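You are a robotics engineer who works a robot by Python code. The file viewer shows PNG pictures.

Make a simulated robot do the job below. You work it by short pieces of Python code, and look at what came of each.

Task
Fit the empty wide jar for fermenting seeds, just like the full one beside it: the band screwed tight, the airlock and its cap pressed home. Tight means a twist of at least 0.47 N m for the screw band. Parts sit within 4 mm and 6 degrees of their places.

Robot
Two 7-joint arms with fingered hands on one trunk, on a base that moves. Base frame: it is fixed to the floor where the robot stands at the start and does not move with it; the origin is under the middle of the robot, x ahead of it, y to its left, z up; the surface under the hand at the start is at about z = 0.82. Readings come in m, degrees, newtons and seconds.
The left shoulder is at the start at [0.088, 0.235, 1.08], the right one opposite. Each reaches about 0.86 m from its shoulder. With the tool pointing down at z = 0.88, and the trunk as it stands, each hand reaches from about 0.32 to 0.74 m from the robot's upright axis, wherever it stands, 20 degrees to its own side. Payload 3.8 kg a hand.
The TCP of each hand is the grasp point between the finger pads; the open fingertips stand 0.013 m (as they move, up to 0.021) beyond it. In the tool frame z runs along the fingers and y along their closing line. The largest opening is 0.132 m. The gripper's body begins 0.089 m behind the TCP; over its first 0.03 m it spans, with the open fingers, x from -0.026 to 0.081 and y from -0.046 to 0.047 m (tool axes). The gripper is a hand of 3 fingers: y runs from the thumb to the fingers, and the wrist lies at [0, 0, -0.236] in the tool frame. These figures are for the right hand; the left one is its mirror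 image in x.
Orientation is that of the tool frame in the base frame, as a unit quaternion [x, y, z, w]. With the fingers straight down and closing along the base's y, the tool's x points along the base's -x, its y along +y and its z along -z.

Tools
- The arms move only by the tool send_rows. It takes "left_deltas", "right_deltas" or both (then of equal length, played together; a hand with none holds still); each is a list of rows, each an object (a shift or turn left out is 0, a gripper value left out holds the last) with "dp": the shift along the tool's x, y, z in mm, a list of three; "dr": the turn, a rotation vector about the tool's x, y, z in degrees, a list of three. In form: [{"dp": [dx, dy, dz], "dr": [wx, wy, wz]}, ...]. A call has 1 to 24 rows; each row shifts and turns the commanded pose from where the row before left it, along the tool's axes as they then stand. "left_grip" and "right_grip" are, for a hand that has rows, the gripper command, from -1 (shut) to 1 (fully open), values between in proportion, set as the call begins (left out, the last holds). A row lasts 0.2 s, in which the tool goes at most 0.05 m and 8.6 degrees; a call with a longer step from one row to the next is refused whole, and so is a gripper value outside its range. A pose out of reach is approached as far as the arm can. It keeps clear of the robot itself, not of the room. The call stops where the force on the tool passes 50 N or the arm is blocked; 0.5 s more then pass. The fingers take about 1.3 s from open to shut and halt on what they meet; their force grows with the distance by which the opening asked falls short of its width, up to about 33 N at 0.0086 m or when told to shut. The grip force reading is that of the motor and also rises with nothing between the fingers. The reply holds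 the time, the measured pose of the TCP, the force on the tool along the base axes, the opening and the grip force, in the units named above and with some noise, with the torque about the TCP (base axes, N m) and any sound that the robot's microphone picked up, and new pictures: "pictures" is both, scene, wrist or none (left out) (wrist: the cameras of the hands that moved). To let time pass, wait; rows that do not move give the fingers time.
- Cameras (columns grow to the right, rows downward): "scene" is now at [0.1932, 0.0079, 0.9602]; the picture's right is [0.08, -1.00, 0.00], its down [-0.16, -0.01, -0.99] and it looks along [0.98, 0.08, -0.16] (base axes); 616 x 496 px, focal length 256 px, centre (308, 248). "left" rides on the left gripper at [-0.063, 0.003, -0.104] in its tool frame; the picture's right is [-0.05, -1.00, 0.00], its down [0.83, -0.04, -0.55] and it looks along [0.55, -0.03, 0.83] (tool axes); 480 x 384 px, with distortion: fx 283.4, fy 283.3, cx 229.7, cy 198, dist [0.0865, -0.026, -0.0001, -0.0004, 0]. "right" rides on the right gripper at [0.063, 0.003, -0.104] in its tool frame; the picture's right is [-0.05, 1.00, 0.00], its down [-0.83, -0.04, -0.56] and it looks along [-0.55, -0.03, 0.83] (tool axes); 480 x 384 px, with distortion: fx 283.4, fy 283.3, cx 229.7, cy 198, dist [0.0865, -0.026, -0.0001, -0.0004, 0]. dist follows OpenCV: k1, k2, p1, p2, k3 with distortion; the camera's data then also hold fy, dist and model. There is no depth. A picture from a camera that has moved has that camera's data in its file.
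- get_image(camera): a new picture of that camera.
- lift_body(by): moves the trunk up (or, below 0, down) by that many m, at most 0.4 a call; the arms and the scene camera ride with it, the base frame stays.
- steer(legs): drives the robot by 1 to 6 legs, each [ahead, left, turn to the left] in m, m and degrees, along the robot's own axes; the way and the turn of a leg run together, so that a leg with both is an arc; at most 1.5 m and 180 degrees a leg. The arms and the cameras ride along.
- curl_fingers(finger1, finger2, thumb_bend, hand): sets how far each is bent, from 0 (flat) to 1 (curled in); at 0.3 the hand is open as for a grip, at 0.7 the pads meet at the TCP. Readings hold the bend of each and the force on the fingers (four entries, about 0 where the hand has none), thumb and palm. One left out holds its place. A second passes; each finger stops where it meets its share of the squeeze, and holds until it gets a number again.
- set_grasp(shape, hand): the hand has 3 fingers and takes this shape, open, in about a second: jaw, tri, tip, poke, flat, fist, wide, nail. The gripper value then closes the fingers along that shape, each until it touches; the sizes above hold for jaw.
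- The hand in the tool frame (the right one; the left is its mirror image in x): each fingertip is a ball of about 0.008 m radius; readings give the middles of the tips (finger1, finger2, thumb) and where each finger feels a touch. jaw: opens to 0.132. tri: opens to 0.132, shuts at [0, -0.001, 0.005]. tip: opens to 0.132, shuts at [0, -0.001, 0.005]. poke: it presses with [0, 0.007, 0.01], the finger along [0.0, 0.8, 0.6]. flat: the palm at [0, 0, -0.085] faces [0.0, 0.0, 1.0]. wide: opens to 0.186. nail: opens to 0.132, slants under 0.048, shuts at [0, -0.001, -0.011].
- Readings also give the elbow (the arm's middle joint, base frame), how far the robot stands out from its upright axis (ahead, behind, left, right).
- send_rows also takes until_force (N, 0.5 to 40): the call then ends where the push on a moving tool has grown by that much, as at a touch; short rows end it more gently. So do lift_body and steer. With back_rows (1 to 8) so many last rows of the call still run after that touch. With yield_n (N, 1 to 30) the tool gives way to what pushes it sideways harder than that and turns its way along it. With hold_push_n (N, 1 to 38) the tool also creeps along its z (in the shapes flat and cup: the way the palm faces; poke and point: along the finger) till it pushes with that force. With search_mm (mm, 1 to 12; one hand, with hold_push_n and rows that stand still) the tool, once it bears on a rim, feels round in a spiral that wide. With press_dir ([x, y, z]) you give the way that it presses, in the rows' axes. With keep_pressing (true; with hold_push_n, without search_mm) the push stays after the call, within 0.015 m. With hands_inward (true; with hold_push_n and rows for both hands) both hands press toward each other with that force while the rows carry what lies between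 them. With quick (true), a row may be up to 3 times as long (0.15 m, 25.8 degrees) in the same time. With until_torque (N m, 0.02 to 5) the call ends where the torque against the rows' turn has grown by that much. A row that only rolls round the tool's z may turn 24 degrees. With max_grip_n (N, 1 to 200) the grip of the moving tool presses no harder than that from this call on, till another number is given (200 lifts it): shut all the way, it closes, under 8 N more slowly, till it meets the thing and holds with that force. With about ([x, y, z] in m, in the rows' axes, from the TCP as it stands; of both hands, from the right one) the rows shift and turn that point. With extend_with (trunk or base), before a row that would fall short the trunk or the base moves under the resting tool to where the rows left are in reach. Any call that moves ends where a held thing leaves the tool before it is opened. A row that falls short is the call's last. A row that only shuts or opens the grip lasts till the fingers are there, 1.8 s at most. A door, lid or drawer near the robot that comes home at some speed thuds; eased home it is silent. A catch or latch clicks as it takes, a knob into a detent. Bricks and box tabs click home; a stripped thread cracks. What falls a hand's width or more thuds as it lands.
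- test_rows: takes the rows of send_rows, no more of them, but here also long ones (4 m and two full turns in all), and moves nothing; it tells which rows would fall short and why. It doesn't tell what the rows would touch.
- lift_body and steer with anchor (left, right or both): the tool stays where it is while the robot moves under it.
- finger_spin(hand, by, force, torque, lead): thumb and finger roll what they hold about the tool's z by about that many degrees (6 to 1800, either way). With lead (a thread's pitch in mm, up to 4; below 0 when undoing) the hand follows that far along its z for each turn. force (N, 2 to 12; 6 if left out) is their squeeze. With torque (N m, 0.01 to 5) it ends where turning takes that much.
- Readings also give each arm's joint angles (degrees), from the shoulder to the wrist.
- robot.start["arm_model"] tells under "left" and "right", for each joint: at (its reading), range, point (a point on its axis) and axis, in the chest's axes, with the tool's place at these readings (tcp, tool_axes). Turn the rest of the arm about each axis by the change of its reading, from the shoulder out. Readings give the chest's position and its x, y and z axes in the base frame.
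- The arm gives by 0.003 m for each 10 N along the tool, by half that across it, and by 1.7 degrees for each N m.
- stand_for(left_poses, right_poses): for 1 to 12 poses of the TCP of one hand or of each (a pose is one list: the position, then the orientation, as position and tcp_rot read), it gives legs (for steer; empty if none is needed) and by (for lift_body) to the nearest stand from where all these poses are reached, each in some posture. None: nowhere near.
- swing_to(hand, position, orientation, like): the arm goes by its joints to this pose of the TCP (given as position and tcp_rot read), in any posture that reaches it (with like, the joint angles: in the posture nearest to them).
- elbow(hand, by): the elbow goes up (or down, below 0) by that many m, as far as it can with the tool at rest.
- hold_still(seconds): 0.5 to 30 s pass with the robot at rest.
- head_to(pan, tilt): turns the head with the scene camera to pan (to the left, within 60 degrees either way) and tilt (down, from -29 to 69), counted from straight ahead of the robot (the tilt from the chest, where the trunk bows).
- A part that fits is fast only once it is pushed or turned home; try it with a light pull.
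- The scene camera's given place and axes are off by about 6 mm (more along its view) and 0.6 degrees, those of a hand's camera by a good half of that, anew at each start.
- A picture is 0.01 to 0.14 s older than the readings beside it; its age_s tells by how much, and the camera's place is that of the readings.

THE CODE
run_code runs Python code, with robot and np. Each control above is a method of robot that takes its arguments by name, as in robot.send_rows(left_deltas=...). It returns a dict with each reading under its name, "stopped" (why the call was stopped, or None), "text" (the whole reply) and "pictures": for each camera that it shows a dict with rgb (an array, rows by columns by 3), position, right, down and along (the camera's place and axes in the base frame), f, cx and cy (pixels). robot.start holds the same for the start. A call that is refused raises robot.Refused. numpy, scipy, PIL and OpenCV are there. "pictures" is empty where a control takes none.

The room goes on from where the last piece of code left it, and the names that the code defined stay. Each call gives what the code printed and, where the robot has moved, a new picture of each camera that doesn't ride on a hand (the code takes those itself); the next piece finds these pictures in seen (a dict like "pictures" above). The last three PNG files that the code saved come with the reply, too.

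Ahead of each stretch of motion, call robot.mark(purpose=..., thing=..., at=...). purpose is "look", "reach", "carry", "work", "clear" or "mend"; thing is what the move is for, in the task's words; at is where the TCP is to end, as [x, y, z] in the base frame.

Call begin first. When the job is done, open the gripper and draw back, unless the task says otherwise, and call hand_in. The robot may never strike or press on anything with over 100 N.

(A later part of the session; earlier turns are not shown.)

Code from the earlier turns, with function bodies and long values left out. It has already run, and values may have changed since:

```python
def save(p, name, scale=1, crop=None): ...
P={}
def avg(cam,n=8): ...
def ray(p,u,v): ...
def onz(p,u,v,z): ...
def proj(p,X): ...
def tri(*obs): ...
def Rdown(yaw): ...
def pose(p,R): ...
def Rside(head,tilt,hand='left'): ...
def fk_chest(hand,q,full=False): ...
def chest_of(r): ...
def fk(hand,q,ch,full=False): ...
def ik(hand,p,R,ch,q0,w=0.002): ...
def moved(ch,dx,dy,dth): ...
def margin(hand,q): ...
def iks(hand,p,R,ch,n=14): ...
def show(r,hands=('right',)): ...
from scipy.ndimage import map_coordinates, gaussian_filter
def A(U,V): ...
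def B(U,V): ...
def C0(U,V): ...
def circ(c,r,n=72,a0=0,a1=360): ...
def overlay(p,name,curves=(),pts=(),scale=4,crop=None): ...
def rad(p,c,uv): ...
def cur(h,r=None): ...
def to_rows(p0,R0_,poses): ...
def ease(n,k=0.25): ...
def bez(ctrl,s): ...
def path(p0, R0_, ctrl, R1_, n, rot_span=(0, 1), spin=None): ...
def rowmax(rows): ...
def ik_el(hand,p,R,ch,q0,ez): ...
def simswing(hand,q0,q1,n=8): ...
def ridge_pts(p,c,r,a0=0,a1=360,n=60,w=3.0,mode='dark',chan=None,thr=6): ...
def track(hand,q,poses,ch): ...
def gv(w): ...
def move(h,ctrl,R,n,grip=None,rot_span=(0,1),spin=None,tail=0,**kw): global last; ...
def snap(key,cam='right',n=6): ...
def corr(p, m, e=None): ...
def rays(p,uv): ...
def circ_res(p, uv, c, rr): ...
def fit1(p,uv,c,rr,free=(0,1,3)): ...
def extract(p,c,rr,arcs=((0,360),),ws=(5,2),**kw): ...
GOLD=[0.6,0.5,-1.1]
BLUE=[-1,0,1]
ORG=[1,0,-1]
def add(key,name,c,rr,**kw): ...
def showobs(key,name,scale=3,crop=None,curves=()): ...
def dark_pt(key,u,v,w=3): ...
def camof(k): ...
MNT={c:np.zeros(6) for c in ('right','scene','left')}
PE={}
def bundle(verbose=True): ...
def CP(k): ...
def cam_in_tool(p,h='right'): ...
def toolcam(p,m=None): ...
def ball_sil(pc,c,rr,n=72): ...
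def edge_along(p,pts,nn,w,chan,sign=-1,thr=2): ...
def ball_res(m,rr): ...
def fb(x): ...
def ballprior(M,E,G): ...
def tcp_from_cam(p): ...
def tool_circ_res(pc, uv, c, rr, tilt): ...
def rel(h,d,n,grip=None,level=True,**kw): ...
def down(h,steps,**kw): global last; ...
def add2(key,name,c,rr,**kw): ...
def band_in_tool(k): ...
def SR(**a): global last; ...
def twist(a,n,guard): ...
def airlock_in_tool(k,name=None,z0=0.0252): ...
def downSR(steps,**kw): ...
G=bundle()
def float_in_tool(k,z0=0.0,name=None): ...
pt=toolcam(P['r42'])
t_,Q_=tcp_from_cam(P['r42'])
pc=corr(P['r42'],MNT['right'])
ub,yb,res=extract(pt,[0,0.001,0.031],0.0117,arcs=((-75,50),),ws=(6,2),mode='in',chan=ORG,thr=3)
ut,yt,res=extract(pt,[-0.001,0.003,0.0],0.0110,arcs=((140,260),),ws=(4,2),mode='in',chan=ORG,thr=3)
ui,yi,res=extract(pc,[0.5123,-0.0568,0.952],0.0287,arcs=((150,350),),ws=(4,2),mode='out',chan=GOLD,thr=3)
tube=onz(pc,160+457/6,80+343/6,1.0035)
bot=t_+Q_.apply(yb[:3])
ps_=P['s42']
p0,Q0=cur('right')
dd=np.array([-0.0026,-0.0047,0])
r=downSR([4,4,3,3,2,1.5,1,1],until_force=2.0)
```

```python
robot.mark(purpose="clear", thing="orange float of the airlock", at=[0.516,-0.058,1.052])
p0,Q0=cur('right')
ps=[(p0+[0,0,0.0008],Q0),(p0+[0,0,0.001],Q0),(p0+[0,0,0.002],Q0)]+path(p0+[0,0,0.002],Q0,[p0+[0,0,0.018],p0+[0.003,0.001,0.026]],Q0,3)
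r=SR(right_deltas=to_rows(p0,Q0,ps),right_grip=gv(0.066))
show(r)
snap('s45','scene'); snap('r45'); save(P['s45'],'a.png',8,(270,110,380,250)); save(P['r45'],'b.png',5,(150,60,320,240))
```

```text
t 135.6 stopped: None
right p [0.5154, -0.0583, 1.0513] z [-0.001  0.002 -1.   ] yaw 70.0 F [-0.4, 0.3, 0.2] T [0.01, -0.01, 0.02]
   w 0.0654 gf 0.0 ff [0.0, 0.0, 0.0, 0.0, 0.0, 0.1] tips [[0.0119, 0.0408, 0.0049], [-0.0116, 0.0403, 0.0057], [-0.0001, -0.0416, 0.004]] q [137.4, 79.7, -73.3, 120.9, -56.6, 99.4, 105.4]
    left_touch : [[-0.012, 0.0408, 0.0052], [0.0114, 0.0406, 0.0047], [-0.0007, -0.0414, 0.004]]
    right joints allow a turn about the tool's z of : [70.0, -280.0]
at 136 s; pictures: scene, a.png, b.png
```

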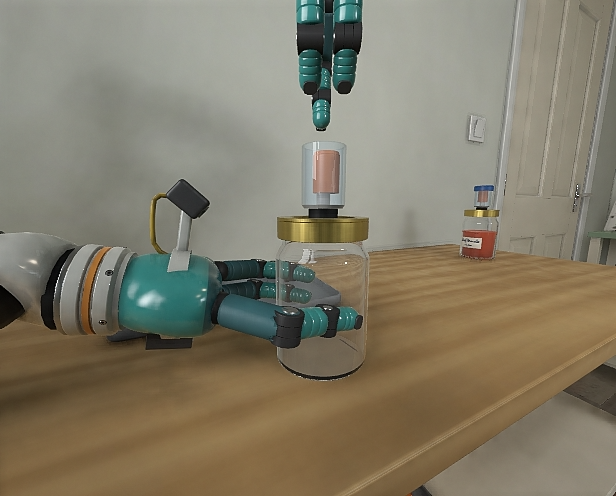

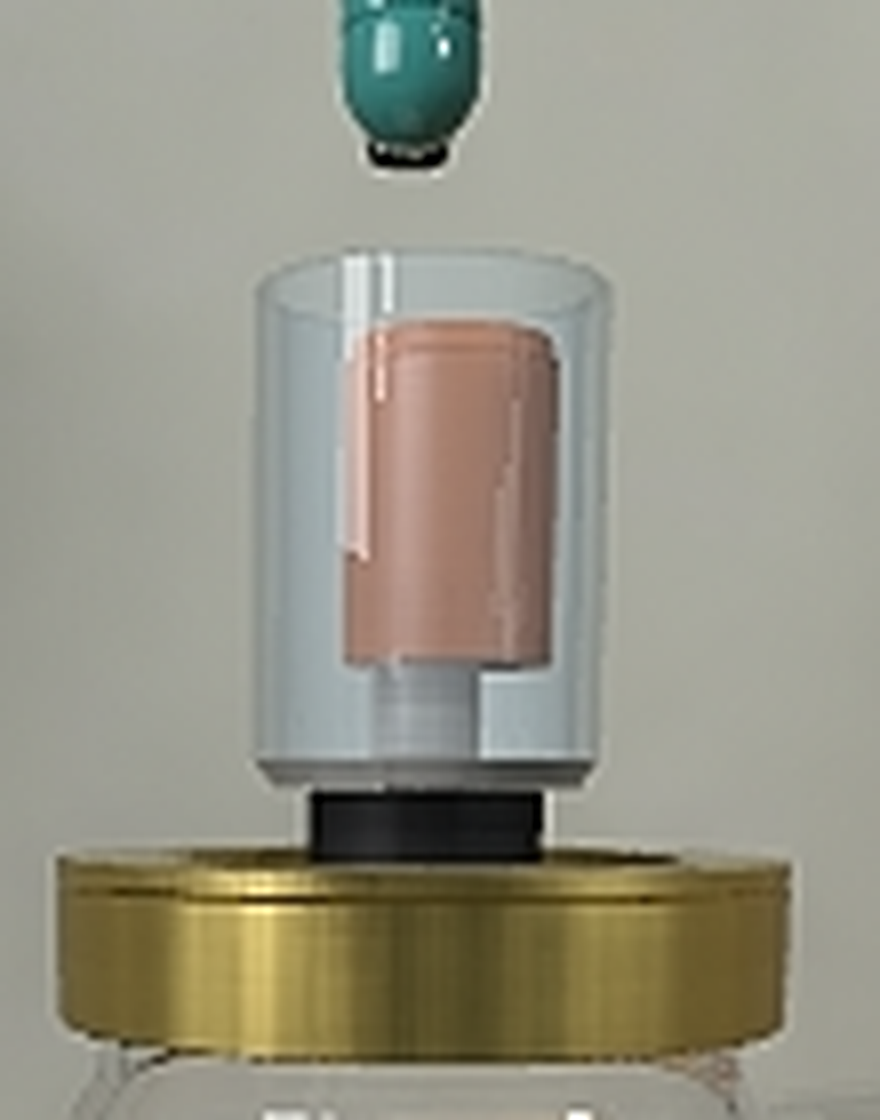

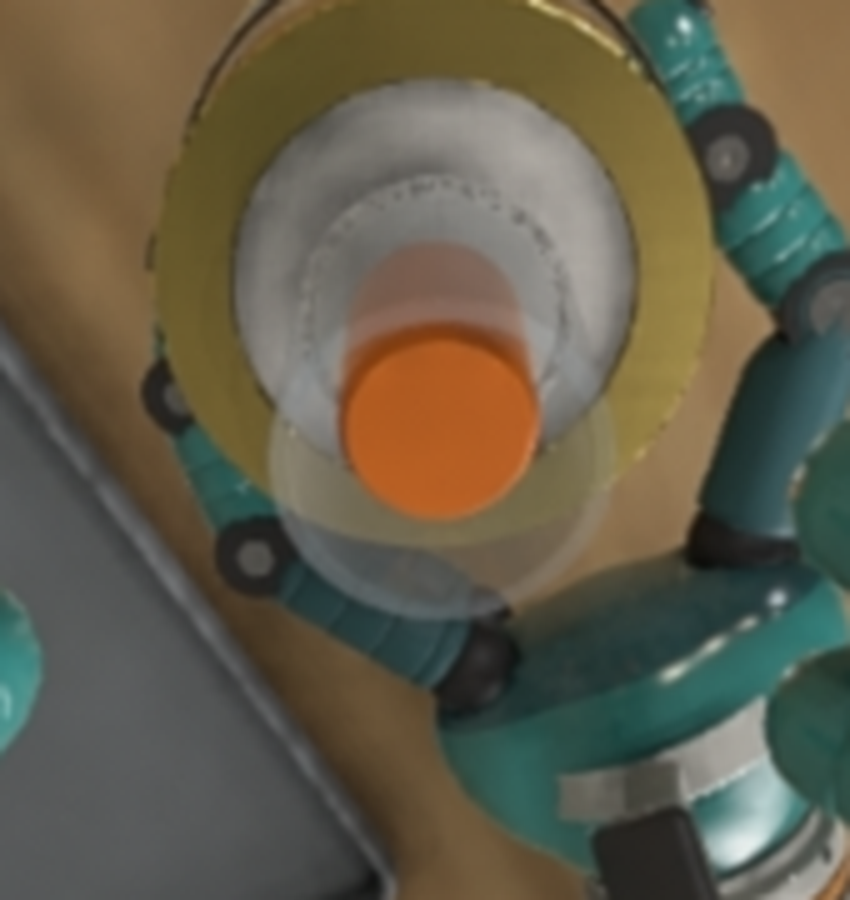

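```python
robot.mark(purpose="reach", thing="blue airlock cap", at=[0.7557,0.0635,0.839])
p0,Q0=cur('right')
r=move('right',[p0+[0.09,0.02,0.02],[0.75,0.06,1.0],[0.7557,0.0635,0.878]],Rdown(70),13,grip=gv(0.06))
show(r)
snap('r46')
add2('r46','blue',G['blue'][:3],0.022,mode='in',chan=BLUE,arcs=((-15,155),),ws=(6,2),thr=2)
G=bundle(False)
pc=CP('r46'); t_,Q_=tcp_from_cam(P['r46']); c_=G['blue']
cT=Q_.inv().apply(c_[:3]-t_-PE['r46'][:3]/1000); print(c_,t_,PE['r46'],'cap in tool',cT)
overlay(pc,'a.png',curves=[circ(c_[:3],c_[3]),circ([*c_[:2],0.824],c_[3])],scale=4,crop=(100,60,370,260))
```

```text
t 138.7 stopped: None
right p [0.7575, 0.0626, 0.8782] z [ 0.    -0.007 -1.   ] yaw 70.0 F [0.5, -0.6, -0.6] T [-0.03, -0.01, 0.0]
   w 0.0594 gf 0.0 ff [0.1, 0.0, 0.0, 0.0, 0.0, 0.0] tips [[0.0123, 0.0376, 0.0054], [-0.0122, 0.0379, 0.0048], [0.0, -0.0387, 0.0039]] q [119.2, 41.3, -83.5, 60.1, -80.3, 87.9, 74.6]
    left_touch : [[-0.0118, 0.0414, 0.0046], [0.011, 0.0409, 0.0043], [-0.0007, -0.0418, 0.0033]]
    right joints allow a turn about the tool's z of : [100.0, -240.0]
r46 blue [0.7566 0.0626 0.8361 0.022 ] 28 0.09
[0.7559 0.0634 0.8361 0.022 ] [0.7579 0.0612 0.876 ] [-0.4596  0.4815  0.0771  0.0611  0.0531  0.0304] cap in tool [-0.0012  0.0021  0.04  ]
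at 139 s; pictures: scene, a.png
```

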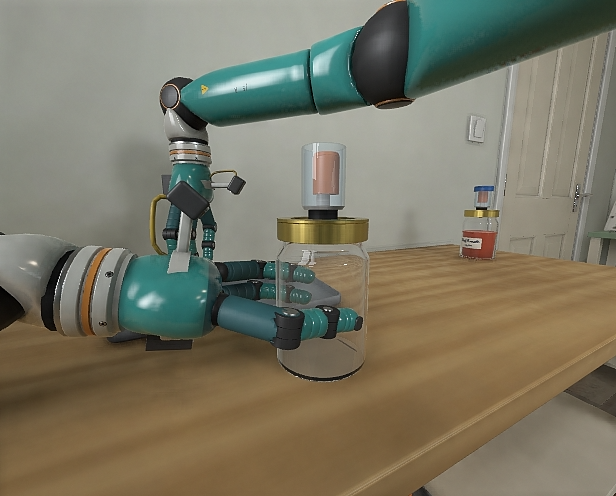

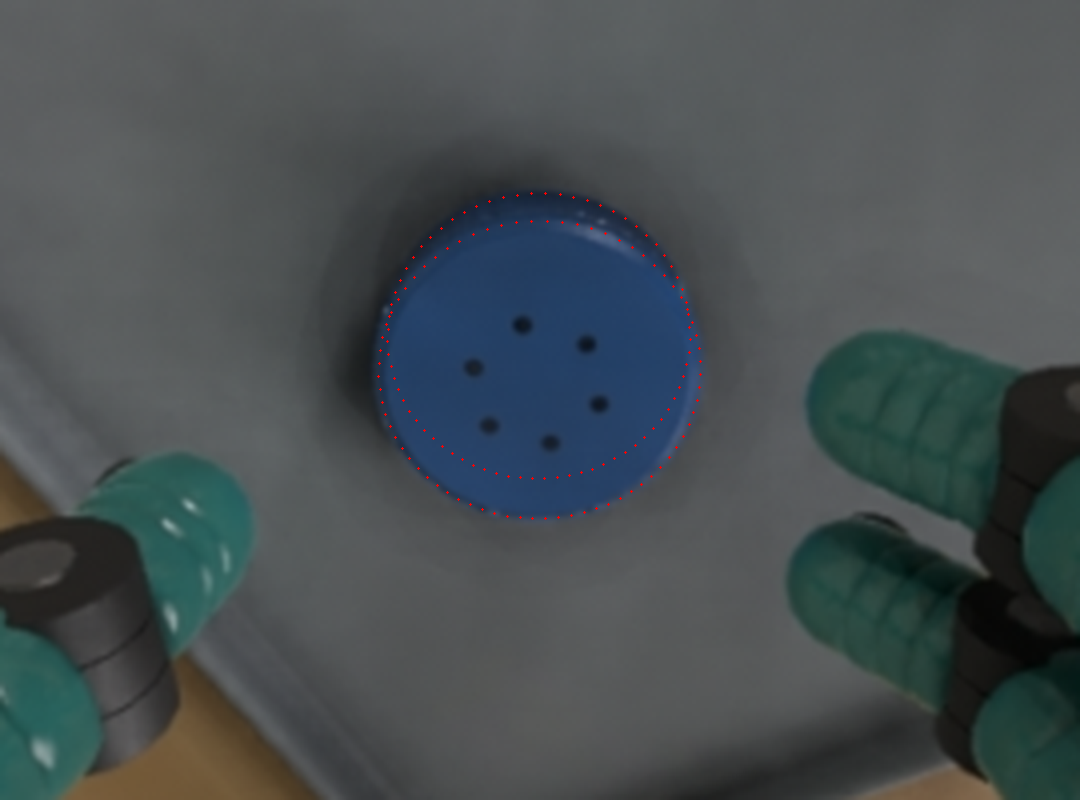

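```python
p0,Q0=cur('right')
d=Q_.apply([-0.0012,0.0013,0.0325])
r=move('right',[p0+d*[1,1,0.5],p0+d],Rdown(70),4)
snap('r47',n=4)
def cap_in_tool(k,z0,name=None):
    pt=toolcam(P[k]); g=P[k]['rgb'].astype(float)
    # the six vent holes give the centre of the top
    c0=proj(pt,[0,0.001,z0])[0]; H,W=g.shape[:2]; yy,xx=np.mgrid[:H,:W]
    b=g[...,2]; dog=gaussian_filter(b,5)-gaussian_filter(b,1.2); dog[(xx-c0[0])**2+(yy-c0[1])**2>32**2]=0
    pts=[]
    for i in range(6):
        v,u=np.unravel_index(np.argmax(dog),dog.shape); m=((xx-u)**2+(yy-v)**2<=9)*np.clip(dog,0,None)
        pts.append([(m*xx).sum()/m.sum()+.5,(m*yy).sum()/m.sum()+.5]); dog[(xx-u)**2+(yy-v)**2<=49]=0
    X=np.array([onz(pt,u,v,z0) for u,v in pts]); c=X.mean(0)
    print(k,'cap top centre in tool',c,'hole radii',np.round(np.linalg.norm(X-c,axis=1)*1000,2))
    if name: overlay(pt,name,curves=[circ(c,0.022),circ(c+[0,0,0.012],0.022)],pts=[pts],scale=5,crop=(120,90,350,260))
    return c
cap_in_tool('r46',0.039); cT=cap_in_tool('r47',0.007)
r=downSR([2,2,1,1,1,1,1],until_force=2.0)
show(r)
snap('r48',n=4); cT=cap_in_tool('r48',0.002,'a.png')
```

```text
r46 cap top centre in tool [-0.0013  0.0015  0.039 ] hole radii [9.01 8.94 9.01 8.95 8.9  8.87]
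r47 cap top centre in tool [-0.001  -0.0004  0.007 ] hole radii [9.03 8.97 8.96 9.08 8.98 8.93]
   >> stopped in row 7 (right hand): the force on the tool changed by as much as was asked; the commanded pose now lies on the row's line, as far along as the tool got
t 142.0 stopped: stopped in row 7 (right hand): the force on the tool changed by as much as was asked; the commanded pose now lies on the row's line, as far along as the tool got
right p [0.7564, 0.0626, 0.8385] z [ 0.005  0.003 -1.   ] yaw 70.0 F [1.0, -0.2, 1.0] T [-0.01, 0.0, 0.0]
   w 0.06 gf 0.0 ff [0.1, 0.5, 0.0, 0.1, 0.0, 0.0] tips [[0.0123, 0.0376, 0.0054], [-0.0122, 0.0379, 0.0048], [0.0, -0.0387, 0.0039]] q [115.8, 40.9, -84.1, 61.2, -81.9, 84.0, 75.2]
    left_touch : [[-0.0124, 0.0407, 0.0053], [0.0109, 0.0408, 0.0038], [0.001, -0.0418, 0.0037]]
    right_touch : [None, [-0.0086, 0.0396, 0.0139], None]
    right joints allow a turn about the tool's z of : [100.0, -240.0]
    stopped in row 7 (right hand) : the force on the tool changed by as much as was asked; the commanded pose now lies on the row's line, as far along as the tool got
r48 cap top centre in tool [-0.0021  0.0005  0.002 ] hole radii [9.14 9.16 9.26 9.04 9.12 9.11]
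at 142 s; pictures: scene, a.png
```

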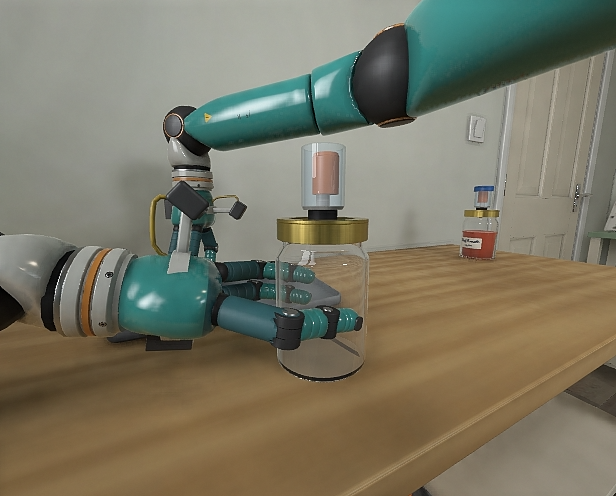

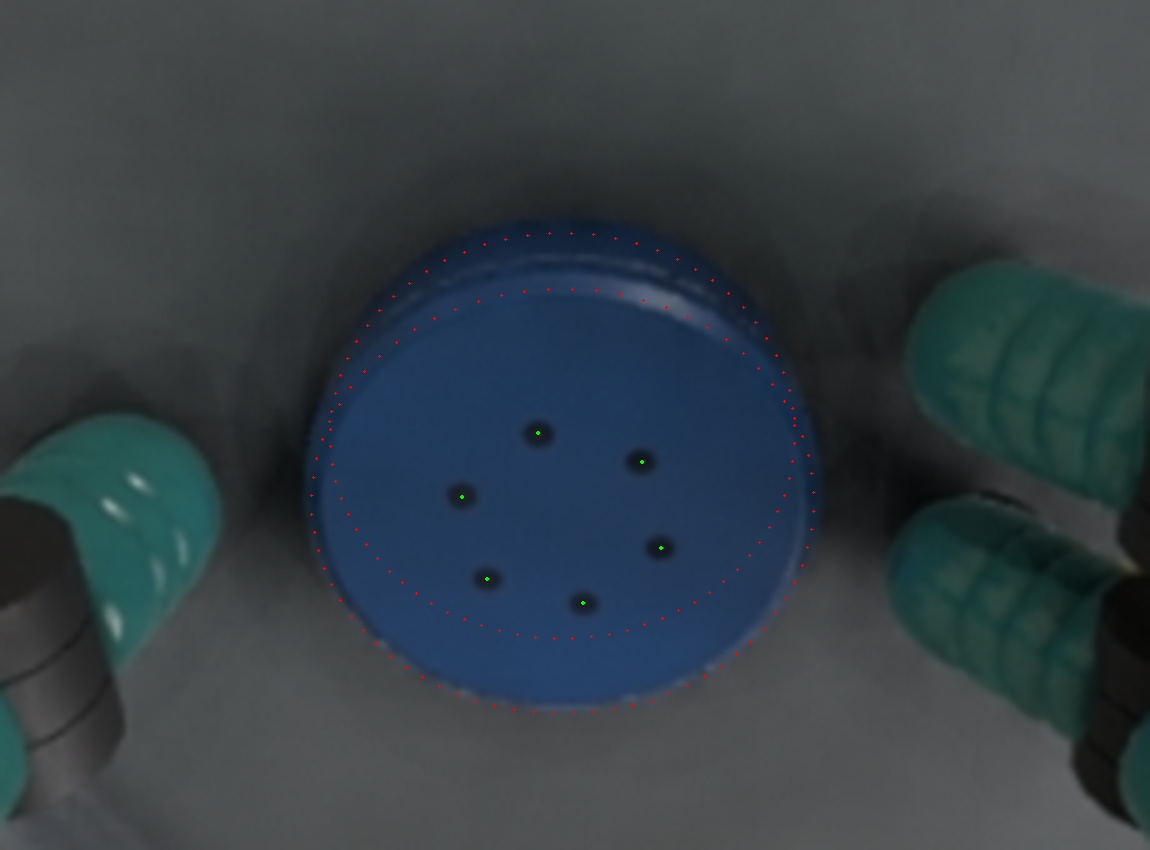

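```python
r=SR(right_deltas=[{'dp':[-0.7,0,-0.3]}]+[{}]*5,right_grip=-1,max_grip_n=16)
show(r)
if r['right_grip_force']>12:
    snap('r49',n=4); cT=cap_in_tool('r49',0.0005,'a.png')
```

```text
t 143.9 stopped: None
right p [0.7562, 0.0643, 0.8378] z [ 0.006  0.002 -1.   ] yaw 70.0 F [-0.2, -0.2, 1.0] T [0.02, -0.01, 0.03]
   w 0.0376 gf 15.7 ff [7.7, 7.2, 0.1, 0.0, 14.1, 0.0] tips [[0.0116, 0.0282, 0.0049], [-0.0118, 0.0268, 0.005], [-0.0004, -0.0263, 0.0039]] q [115.8, 40.6, -84.1, 60.9, -81.9, 84.1, 75.2]
    left_mean force : [0.04, 0.53, 0.04]
    left_touch : [[-0.0113, 0.041, 0.0049], [0.0117, 0.041, 0.0036], [-0.0001, -0.0431, 0.0035]]
    right_mean force : [0.03, 0.25, 0.06]
    right_touch : [[0.0087, 0.0232, 0.0049], [-0.009, 0.0219, 0.0047], [0.0009, -0.0195, 0.0035]]
    right joints allow a turn about the tool's z of : [100.0, -240.0]
r49 cap top centre in tool [0.0001 0.0021 0.0005] hole radii [9.13 9.16 9.03 9.09 9.12 9.12]
at 144 s; pictures: scene, a.png
```

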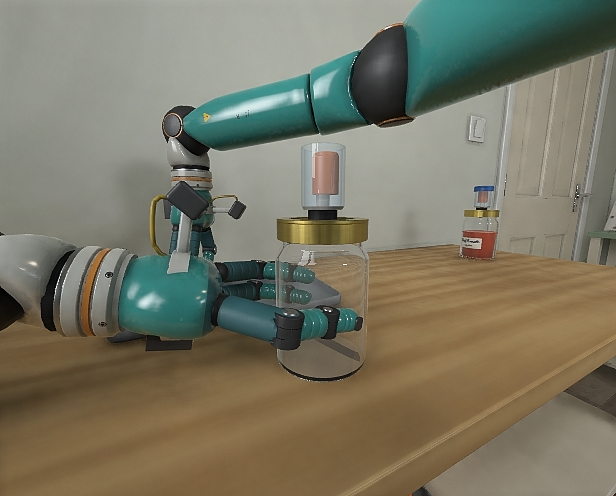

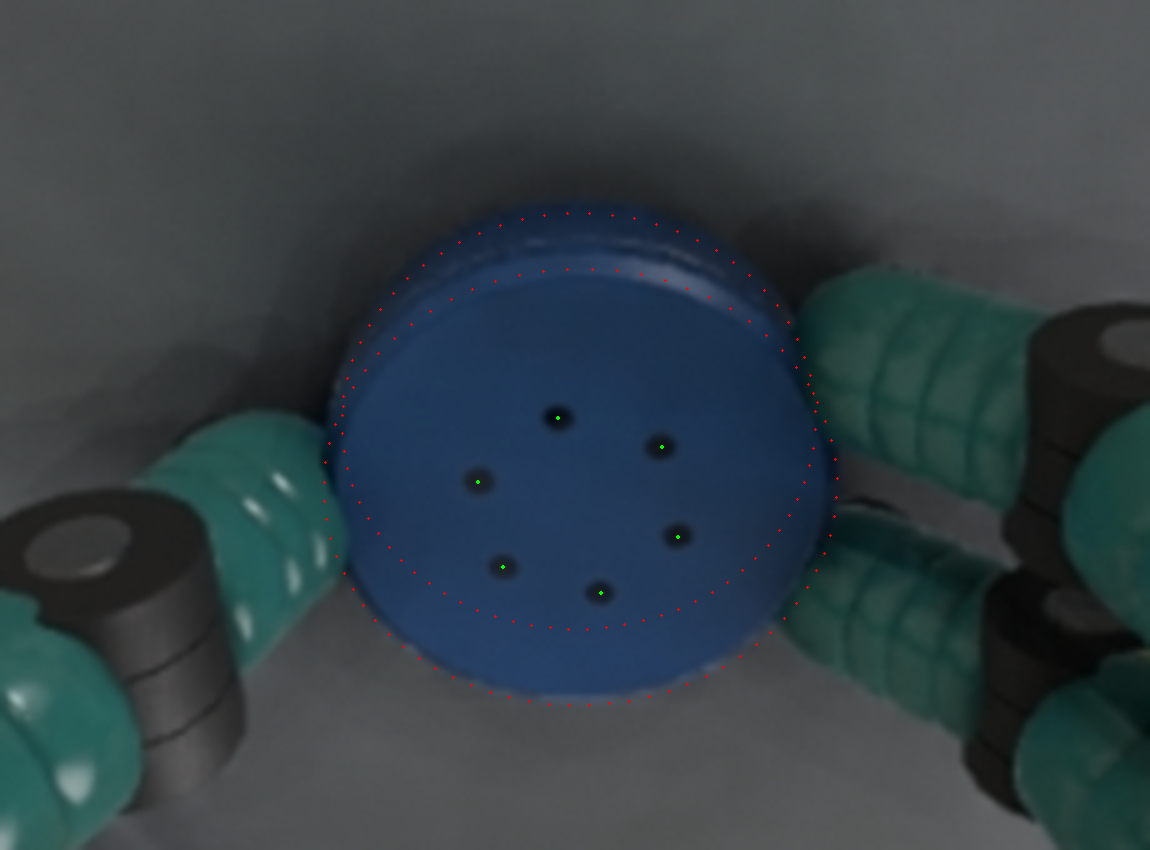

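```python
pc=corr(P['r45'],MNT['right'])
ua,ya,res=extract(pc,[0.5122,-0.058,1.012],0.019,arcs=((0,140),),ws=(4,2),mode='in',thr=0.6); print('rim',ya,fit1(pc,ua,ya[:3],0.019,free=(0,1))[0])
RC=np.array([0.5122,-0.058]); Qc=Rdown(70)
pC=np.r_[RC,1.042]-Qc.apply([0.0005,0.002,0])
robot.mark(purpose="carry", thing="blue airlock cap", at=[float(pC[0]),float(pC[1]),1.016])
p0,Q0=cur('right')
r=move('right',[p0+[0,0,0.10],p0+[-0.02,-0.02,0.25],[0.60,-0.05,1.10],pC+[0,0,0.035],pC],Qc,16)
show(r,('right','left'))
snap('r50'); snap('s50','scene')
save(P['s50'],'a.png',8,(270,70,380,210)); cT=cap_in_tool('r50',0.0,None); save(P['r50'],'b.png',5,(130,70,340,250))
```

```text
rim [ 0.5116 -0.0572  1.012   0.0188] [ 0.5115 -0.0574  1.012   0.019 ]
t 147.6 stopped: None
right p [0.516, -0.0595, 1.0446] z [-0.004 -0.001 -1.   ] yaw 69.9 F [1.0, 0.4, 0.2] T [0.02, 0.0, 0.02]
   w 0.0375 gf 16.0 ff [8.0, 7.2, 0.0, 0.1, 14.2, 0.1] tips [[0.0116, 0.0282, 0.0049], [-0.0118, 0.0268, 0.005], [-0.0004, -0.0263, 0.0039]] q [134.1, 79.5, -70.4, 121.6, -57.6, 99.9, 106.2]
left p [0.5115, -0.0532, 0.8765] z [ 0.033 -0.984 -0.174] yaw -88.1 F [-0.8, 1.0, 0.4] T [0.0, 0.01, -0.02]
   w 0.0735 gf 33.1 ff [16.3, 17.9, 0.1, 0.0, 34.3, 0.0] tips [[-0.0114, 0.0464, 0.0054], [0.0125, 0.0454, 0.004], [0.0003, -0.0466, 0.004]] q [77.2, 39.5, -63.1, 110.3, -70.3, 21.7, -139.7]
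    left_touch : [[-0.0127, 0.0409, 0.0051], [0.0111, 0.0415, 0.0038], [-0.0002, -0.0419, 0.0033]]
    right_touch : [[0.0092, 0.0224, 0.0055], [-0.0092, 0.022, 0.0045], [0.0016, -0.02, 0.0042]]
    right joints allow a turn about the tool's z of : [70.0, -280.0]
r50 cap top centre in tool [ 0.0003  0.002  -0.    ] hole radii [9.02 9.01 9.03 9.08 9.07 9.02]
at 148 s; pictures: scene, a.png, b.png
```

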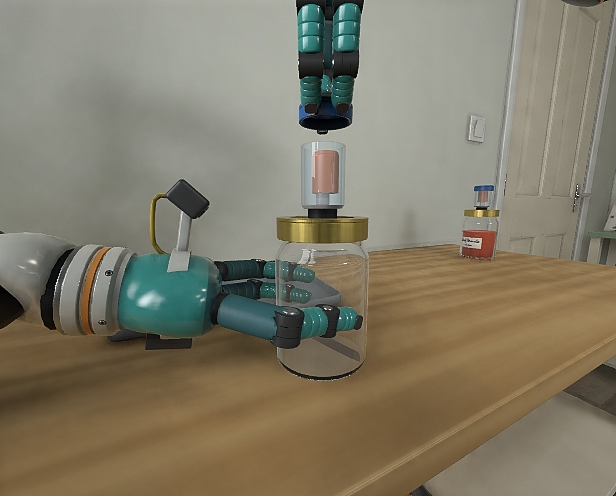

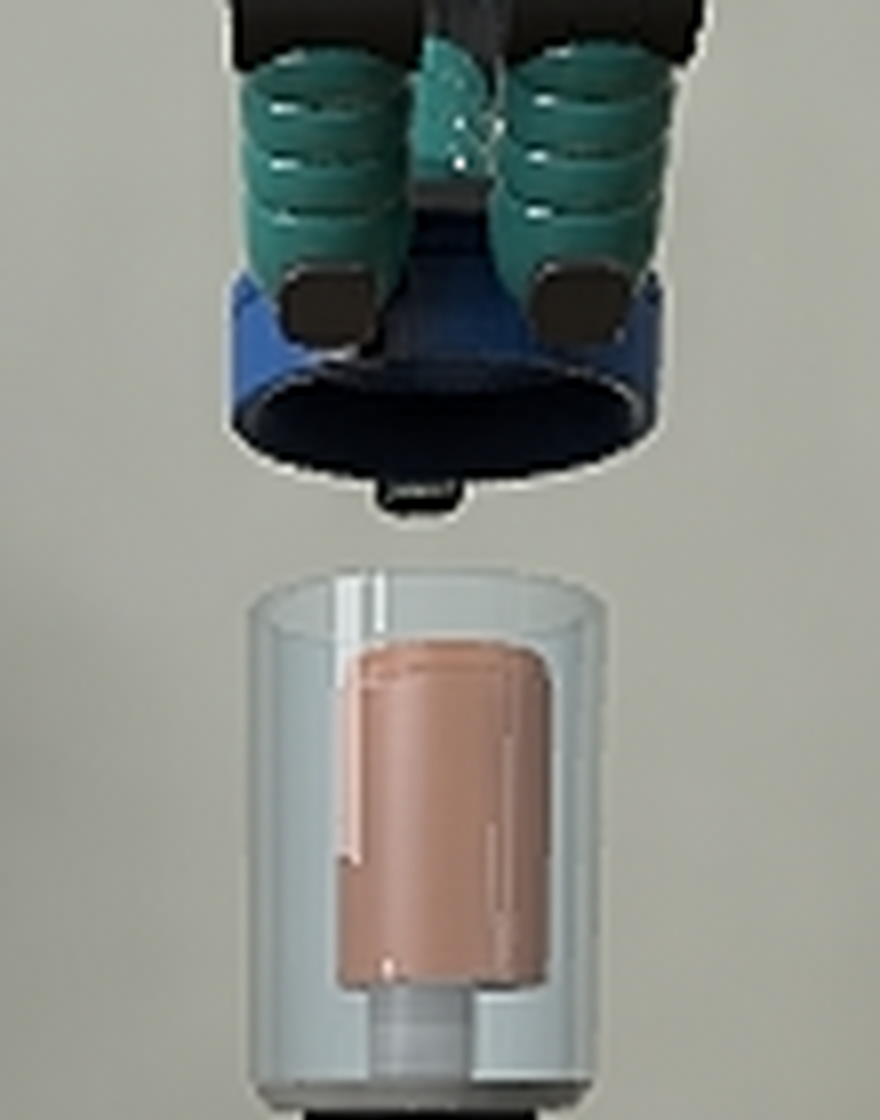

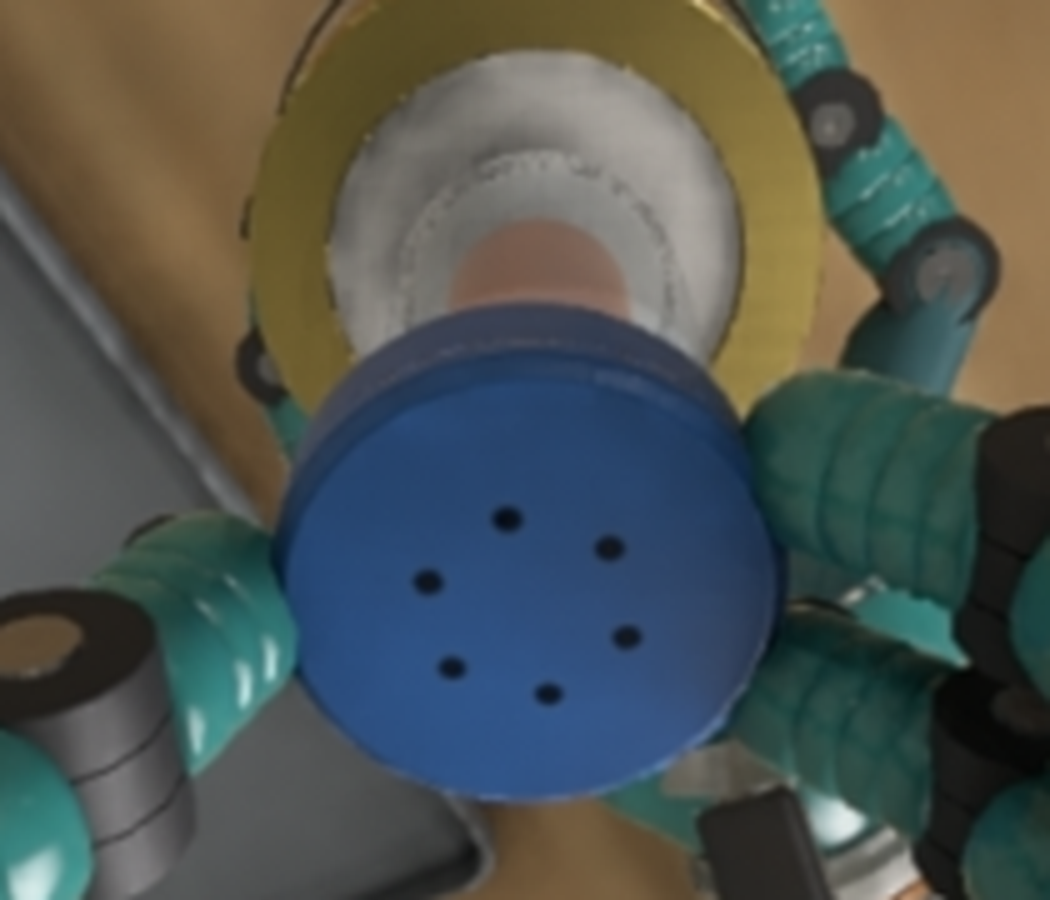

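```python
def band_c(k):
    pc=corr(P[k],MNT['right'])
    ui,yi,res=extract(pc,[0.5123,-0.0568,0.952],0.029,arcs=((160,345),),ws=(5,2),mode='out',chan=GOLD,thr=3); return yi
b45=band_c('r45'); b50=band_c('r50'); print(b45,b50)
t_,Q_=tcp_from_cam(P['r50']); rim=b50[:2]+(np.array([0.5116,-0.0573])-b45[:2])
capc=t_+Q_.apply([cT[0],cT[1],0.012]); print('rim',rim,'cap',capc,Q_.apply([0,0,1])); e=rim-capc[:2]
rt=np.array([-0.338,-0.941]); fwd=np.array([0.941,-0.338]); print('right',e@rt,'fwd',e@fwd)
```

```text
[ 0.5119 -0.0566  0.952   0.0291] [ 0.5127 -0.0557  0.952   0.0291]
rim [ 0.5123 -0.0564] cap [ 0.5141 -0.0585  1.0325] [-0.0052 -0.0005 -1.    ]
right -0.0013889065206114904 fwd -0.0023586137660202974
at 148 s; pictures: none, as the robot has not moved
```

```python
dd=np.r_[-0.0015*rt-0.0023*fwd,0]
p0,Q0=cur('right')
r=move('right',[p0+dd+[0,0,-0.004],p0+dd+[0,0,-0.014]],Rdown(70),3)
show(r)
snap('r51',n=4); snap('s51','scene',4)
b51=band_c('r51'); t_,Q_=tcp_from_cam(P['r51']); rim=b51[:2]+(np.array([0.5116,-0.0573])-b45[:2])
capc=t_+Q_.apply([cT[0],cT[1],0.012]); e=rim-capc[:2]; print('right',e@rt,'fwd',e@fwd,capc,Q_.apply([0,0,1]))
save(P['s51'],'a.png',8,(270,70,380,210))
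```

```text
t 148.6 stopped: None
right p [0.5123, -0.056, 1.03] z [-0.007 -0.    -1.   ] yaw 69.9 F [-1.0, -0.7, -0.7] T [-0.01, -0.02, 0.02]
   w 0.0375 gf 16.6 ff [7.9, 7.2, 0.0, 0.0, 14.4, 0.0] tips [[0.0116, 0.0282, 0.0049], [-0.0118, 0.0268, 0.005], [-0.0004, -0.0263, 0.0039]] q [132.7, 79.4, -70.8, 123.6, -58.8, 98.0, 107.3]
    left_touch : [[-0.012, 0.0408, 0.0056], [0.0111, 0.0403, 0.0039], [0.0003, -0.0424, 0.0024]]
    right_touch : [[0.0094, 0.023, 0.0056], [-0.0095, 0.0227, 0.0052], [0.0007, -0.02, 0.0038]]
    right joints allow a turn about the tool's z of : [70.0, -290.0]
right 0.000562417588829926 fwd 0.0016626389760317157 [ 0.511  -0.0556  1.0172] [-0.0042 -0.0023 -1.    ]
at 149 s; pictures: scene, a.png
```

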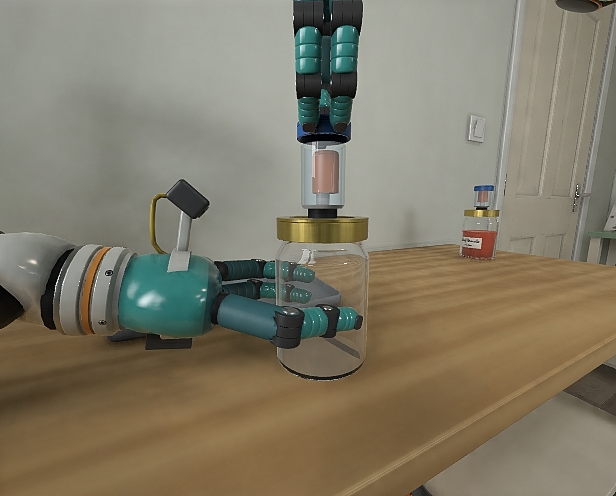

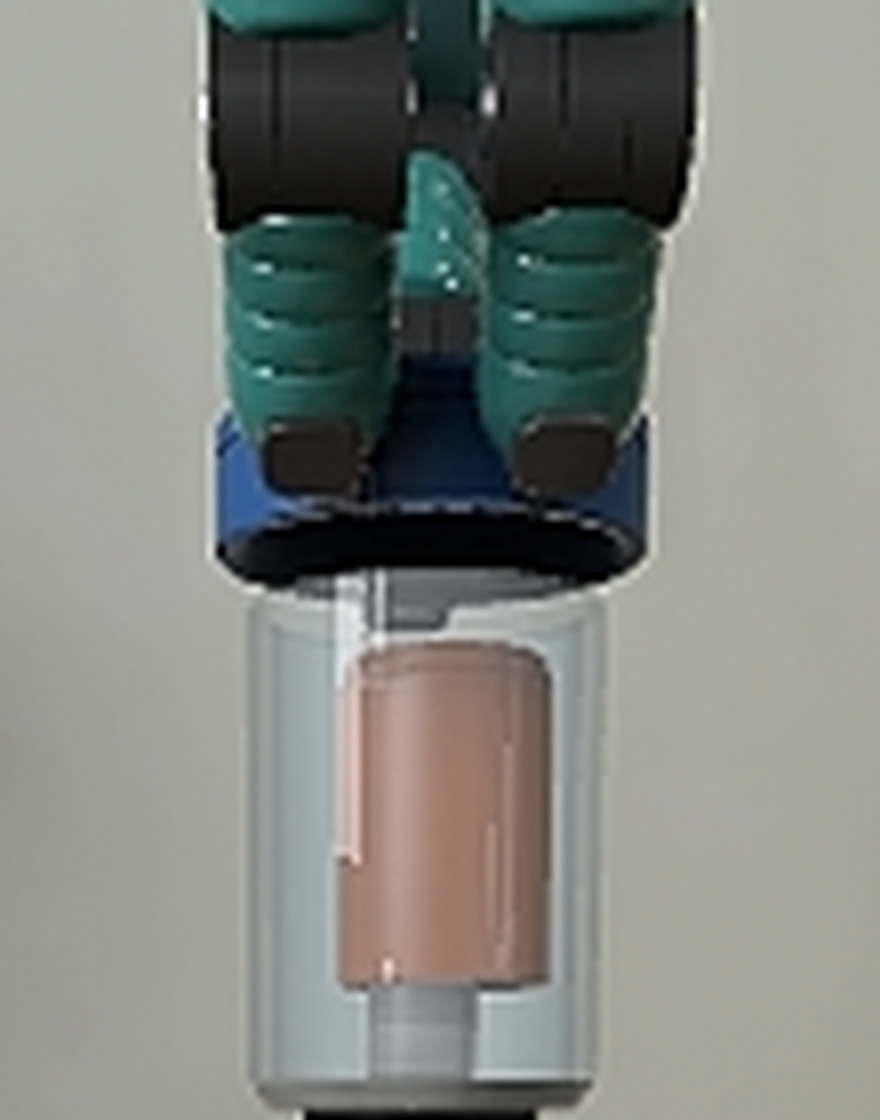

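```python
robot.mark(purpose="work", thing="blue airlock cap (press it home)", at=[0.513,-0.0565,1.015])
p0,Q0=cur('right'); dn=Q0.inv().apply([0,0,-1.0]); lat=Q0.inv().apply(np.r_[1.3*fwd,0])
rows=[{'dp':(lat+dn*1.0).tolist()}]+[{'dp':(dn*s).tolist()} for s in (1.5,1.5,1.5,1.5,2,2,2,2,1.5,1.5,1.5,1.5,1.5)]
r=SR(right_deltas=rows,until_force=10)
show(r,('right','left'))
snap('r52',n=4); snap('s52','scene')
save(P['s52'],'a.png',8,(270,90,380,230)); save(P['r52'],'b.png',5,(130,70,340,250))
```

```text
>> heard: snap
   >> stopped in row 14 (right hand): the force on the tool changed by as much as was asked; the commanded pose now lies on the row's line, as far along as the tool got
t 151.9 stopped: stopped in row 14 (right hand): the force on the tool changed by as much as was asked; the commanded pose now lies on the row's line, as far along as the tool got
right p [0.5133, -0.0552, 1.0142] z [-0.002 -0.001 -1.   ] yaw 70.0 F [-1.1, 0.4, 1.0] T [-0.03, -0.05, 0.02]
   w 0.0368 gf 16.2 ff [9.0, 7.2, 0.0, 0.0, 14.4, 0.1] tips [[0.0115, 0.0266, 0.0048], [-0.0118, 0.0268, 0.005], [-0.0004, -0.0263, 0.0039]] q [131.2, 79.7, -72.5, 125.2, -60.9, 95.5, 107.2]
left p [0.5115, -0.0532, 0.8765] z [ 0.032 -0.985 -0.172] yaw -87.4 F [0.3, 0.3, 0.8] T [-0.06, -0.01, -0.01]
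   w 0.0735 gf 33.1 ff [16.4, 18.1, 0.0, 0.1, 33.9, 0.0] tips [[-0.0114, 0.0464, 0.0054], [0.0118, 0.0456, 0.0047], [0.0003, -0.0466, 0.004]] q [76.6, 39.2, -62.9, 109.9, -70.0, 22.0, -140.4]
    left_touch : [[-0.012, 0.0409, 0.0057], [0.0114, 0.0415, 0.0039], [0.0, -0.0421, 0.0022]]
    right_touch : [[0.0088, 0.0222, 0.0042], [-0.0088, 0.0222, 0.0041], [-0.0004, -0.0197, 0.0029]]
    right joints allow a turn about the tool's z of : [70.0, -290.0]
    heard : snap
    stopped in row 14 (right hand) : the force on the tool changed by as much as was asked; the commanded pose now lies on the row's line, as far along as the tool got
at 152 s; pictures: scene, a.png, b.png
```

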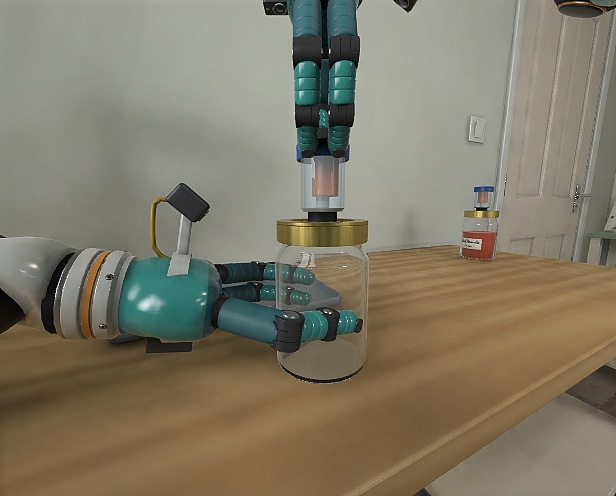

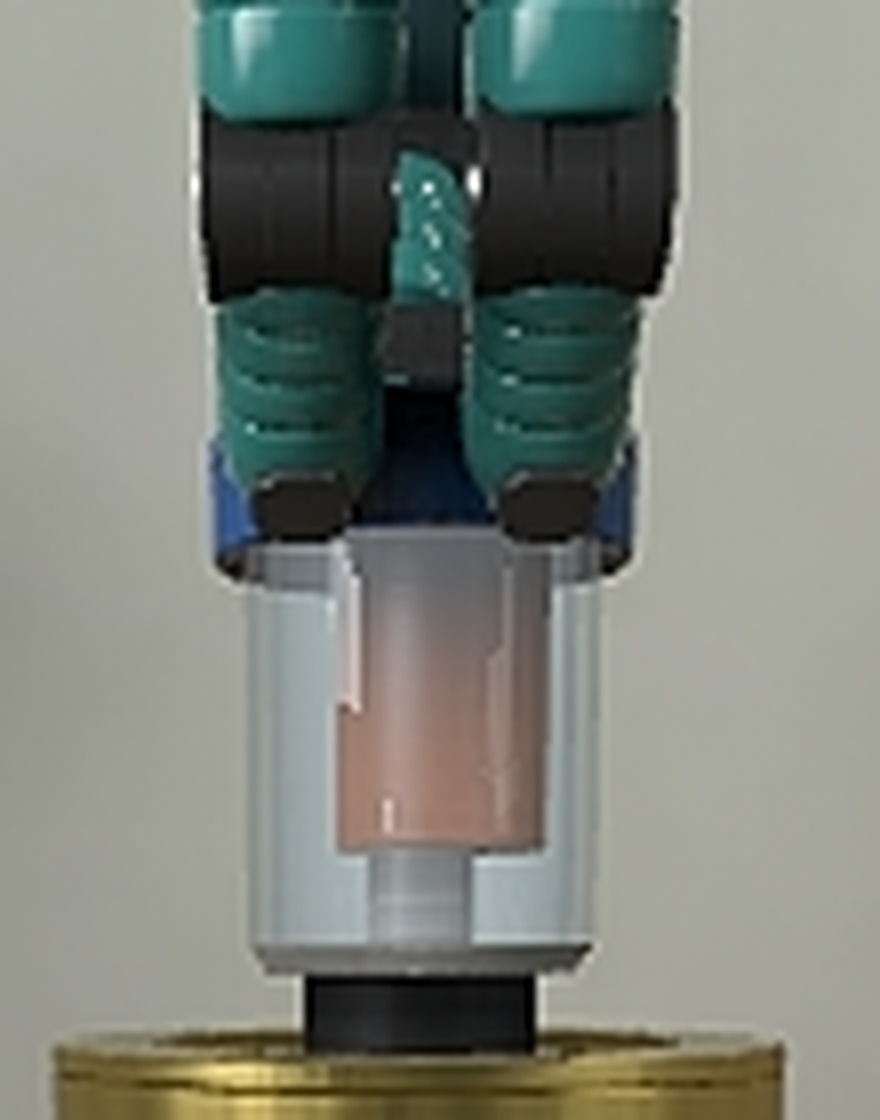

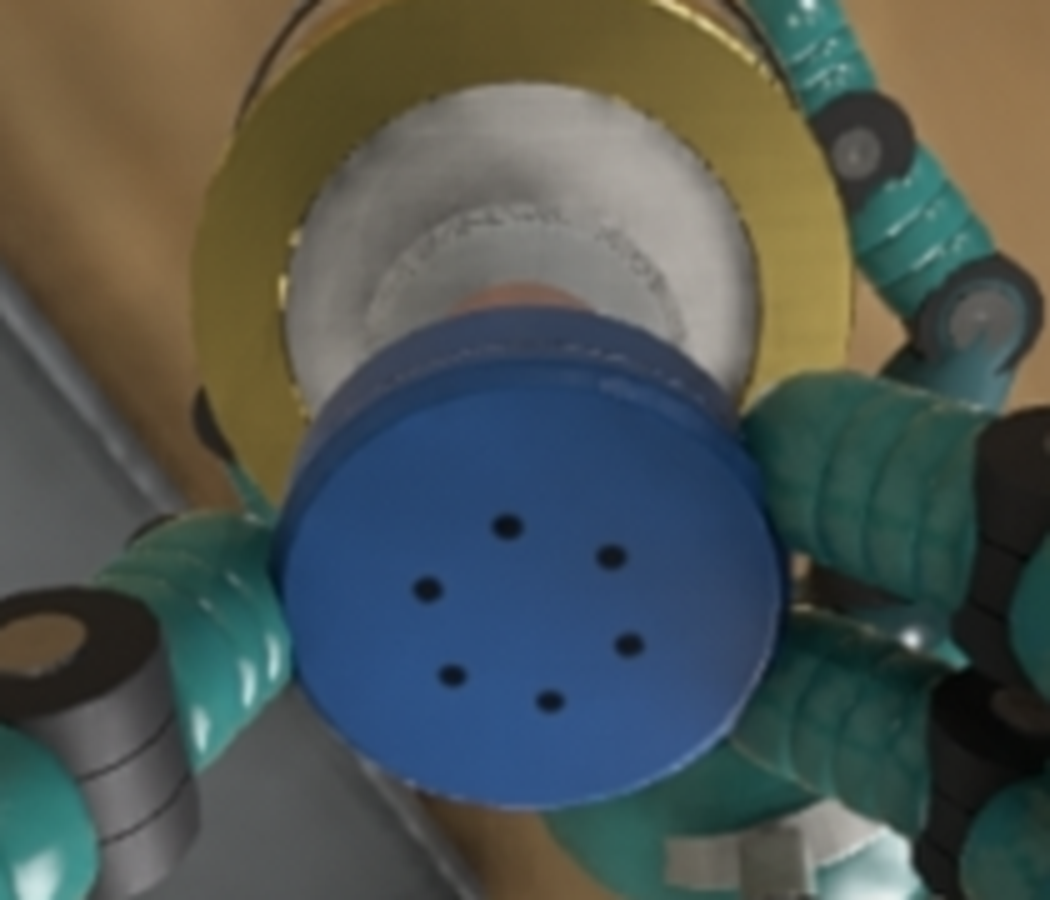

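```python
r=downSR([-0.8]*7,until_force=3.5)
show(r,('right','left'))
snap('s53','scene'); save(P['s53'],'a.png',8,(270,90,380,230))
```

```text
>> stopped in row 5 (right hand): the force on the tool changed by as much as was asked; the commanded pose now lies on the row's line, as far along as the tool got
t 153.4 stopped: stopped in row 5 (right hand): the force on the tool changed by as much as was asked; the commanded pose now lies on the row's line, as far along as the tool got
right p [0.5149, -0.0566, 1.015] z [-0.002 -0.001 -1.   ] yaw 70.0 F [-0.5, 0.6, -2.3] T [-0.02, -0.07, 0.04]
   w 0.0364 gf 16.5 ff [9.3, 7.3, 0.0, 0.0, 14.0, 0.1] tips [[0.0115, 0.0266, 0.0048], [-0.0119, 0.0255, 0.0044], [-0.0004, -0.0263, 0.0039]] q [131.2, 79.8, -72.4, 125.1, -60.9, 95.6, 107.0]
left p [0.5115, -0.0534, 0.8767] z [ 0.029 -0.984 -0.173] yaw -86.5 F [0.5, 0.5, 0.1] T [-0.05, 0.11, -0.02]
   w 0.0735 gf 33.3 ff [16.6, 17.7, 0.0, 0.0, 33.9, 0.1] tips [[-0.0114, 0.0464, 0.0054], [0.0127, 0.0447, 0.0042], [0.0003, -0.0466, 0.004]] q [76.6, 39.2, -62.9, 109.9, -69.9, 22.1, -140.3]
    left_touch : [[-0.0112, 0.0411, 0.0046], [0.0103, 0.041, 0.004], [0.0, -0.041, 0.0025]]
    right_touch : [[0.0093, 0.0236, 0.0023], [-0.0092, 0.0218, 0.0037], [0.0011, -0.0195, 0.0032]]
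    right joints allow a turn about the tool's z of : [70.0, -290.0]
    stopped in row 5 (right hand) : the force on the tool changed by as much as was asked; the commanded pose now lies on the row's line, as far along as the tool got
at 153 s; pictures: scene, a.png
```

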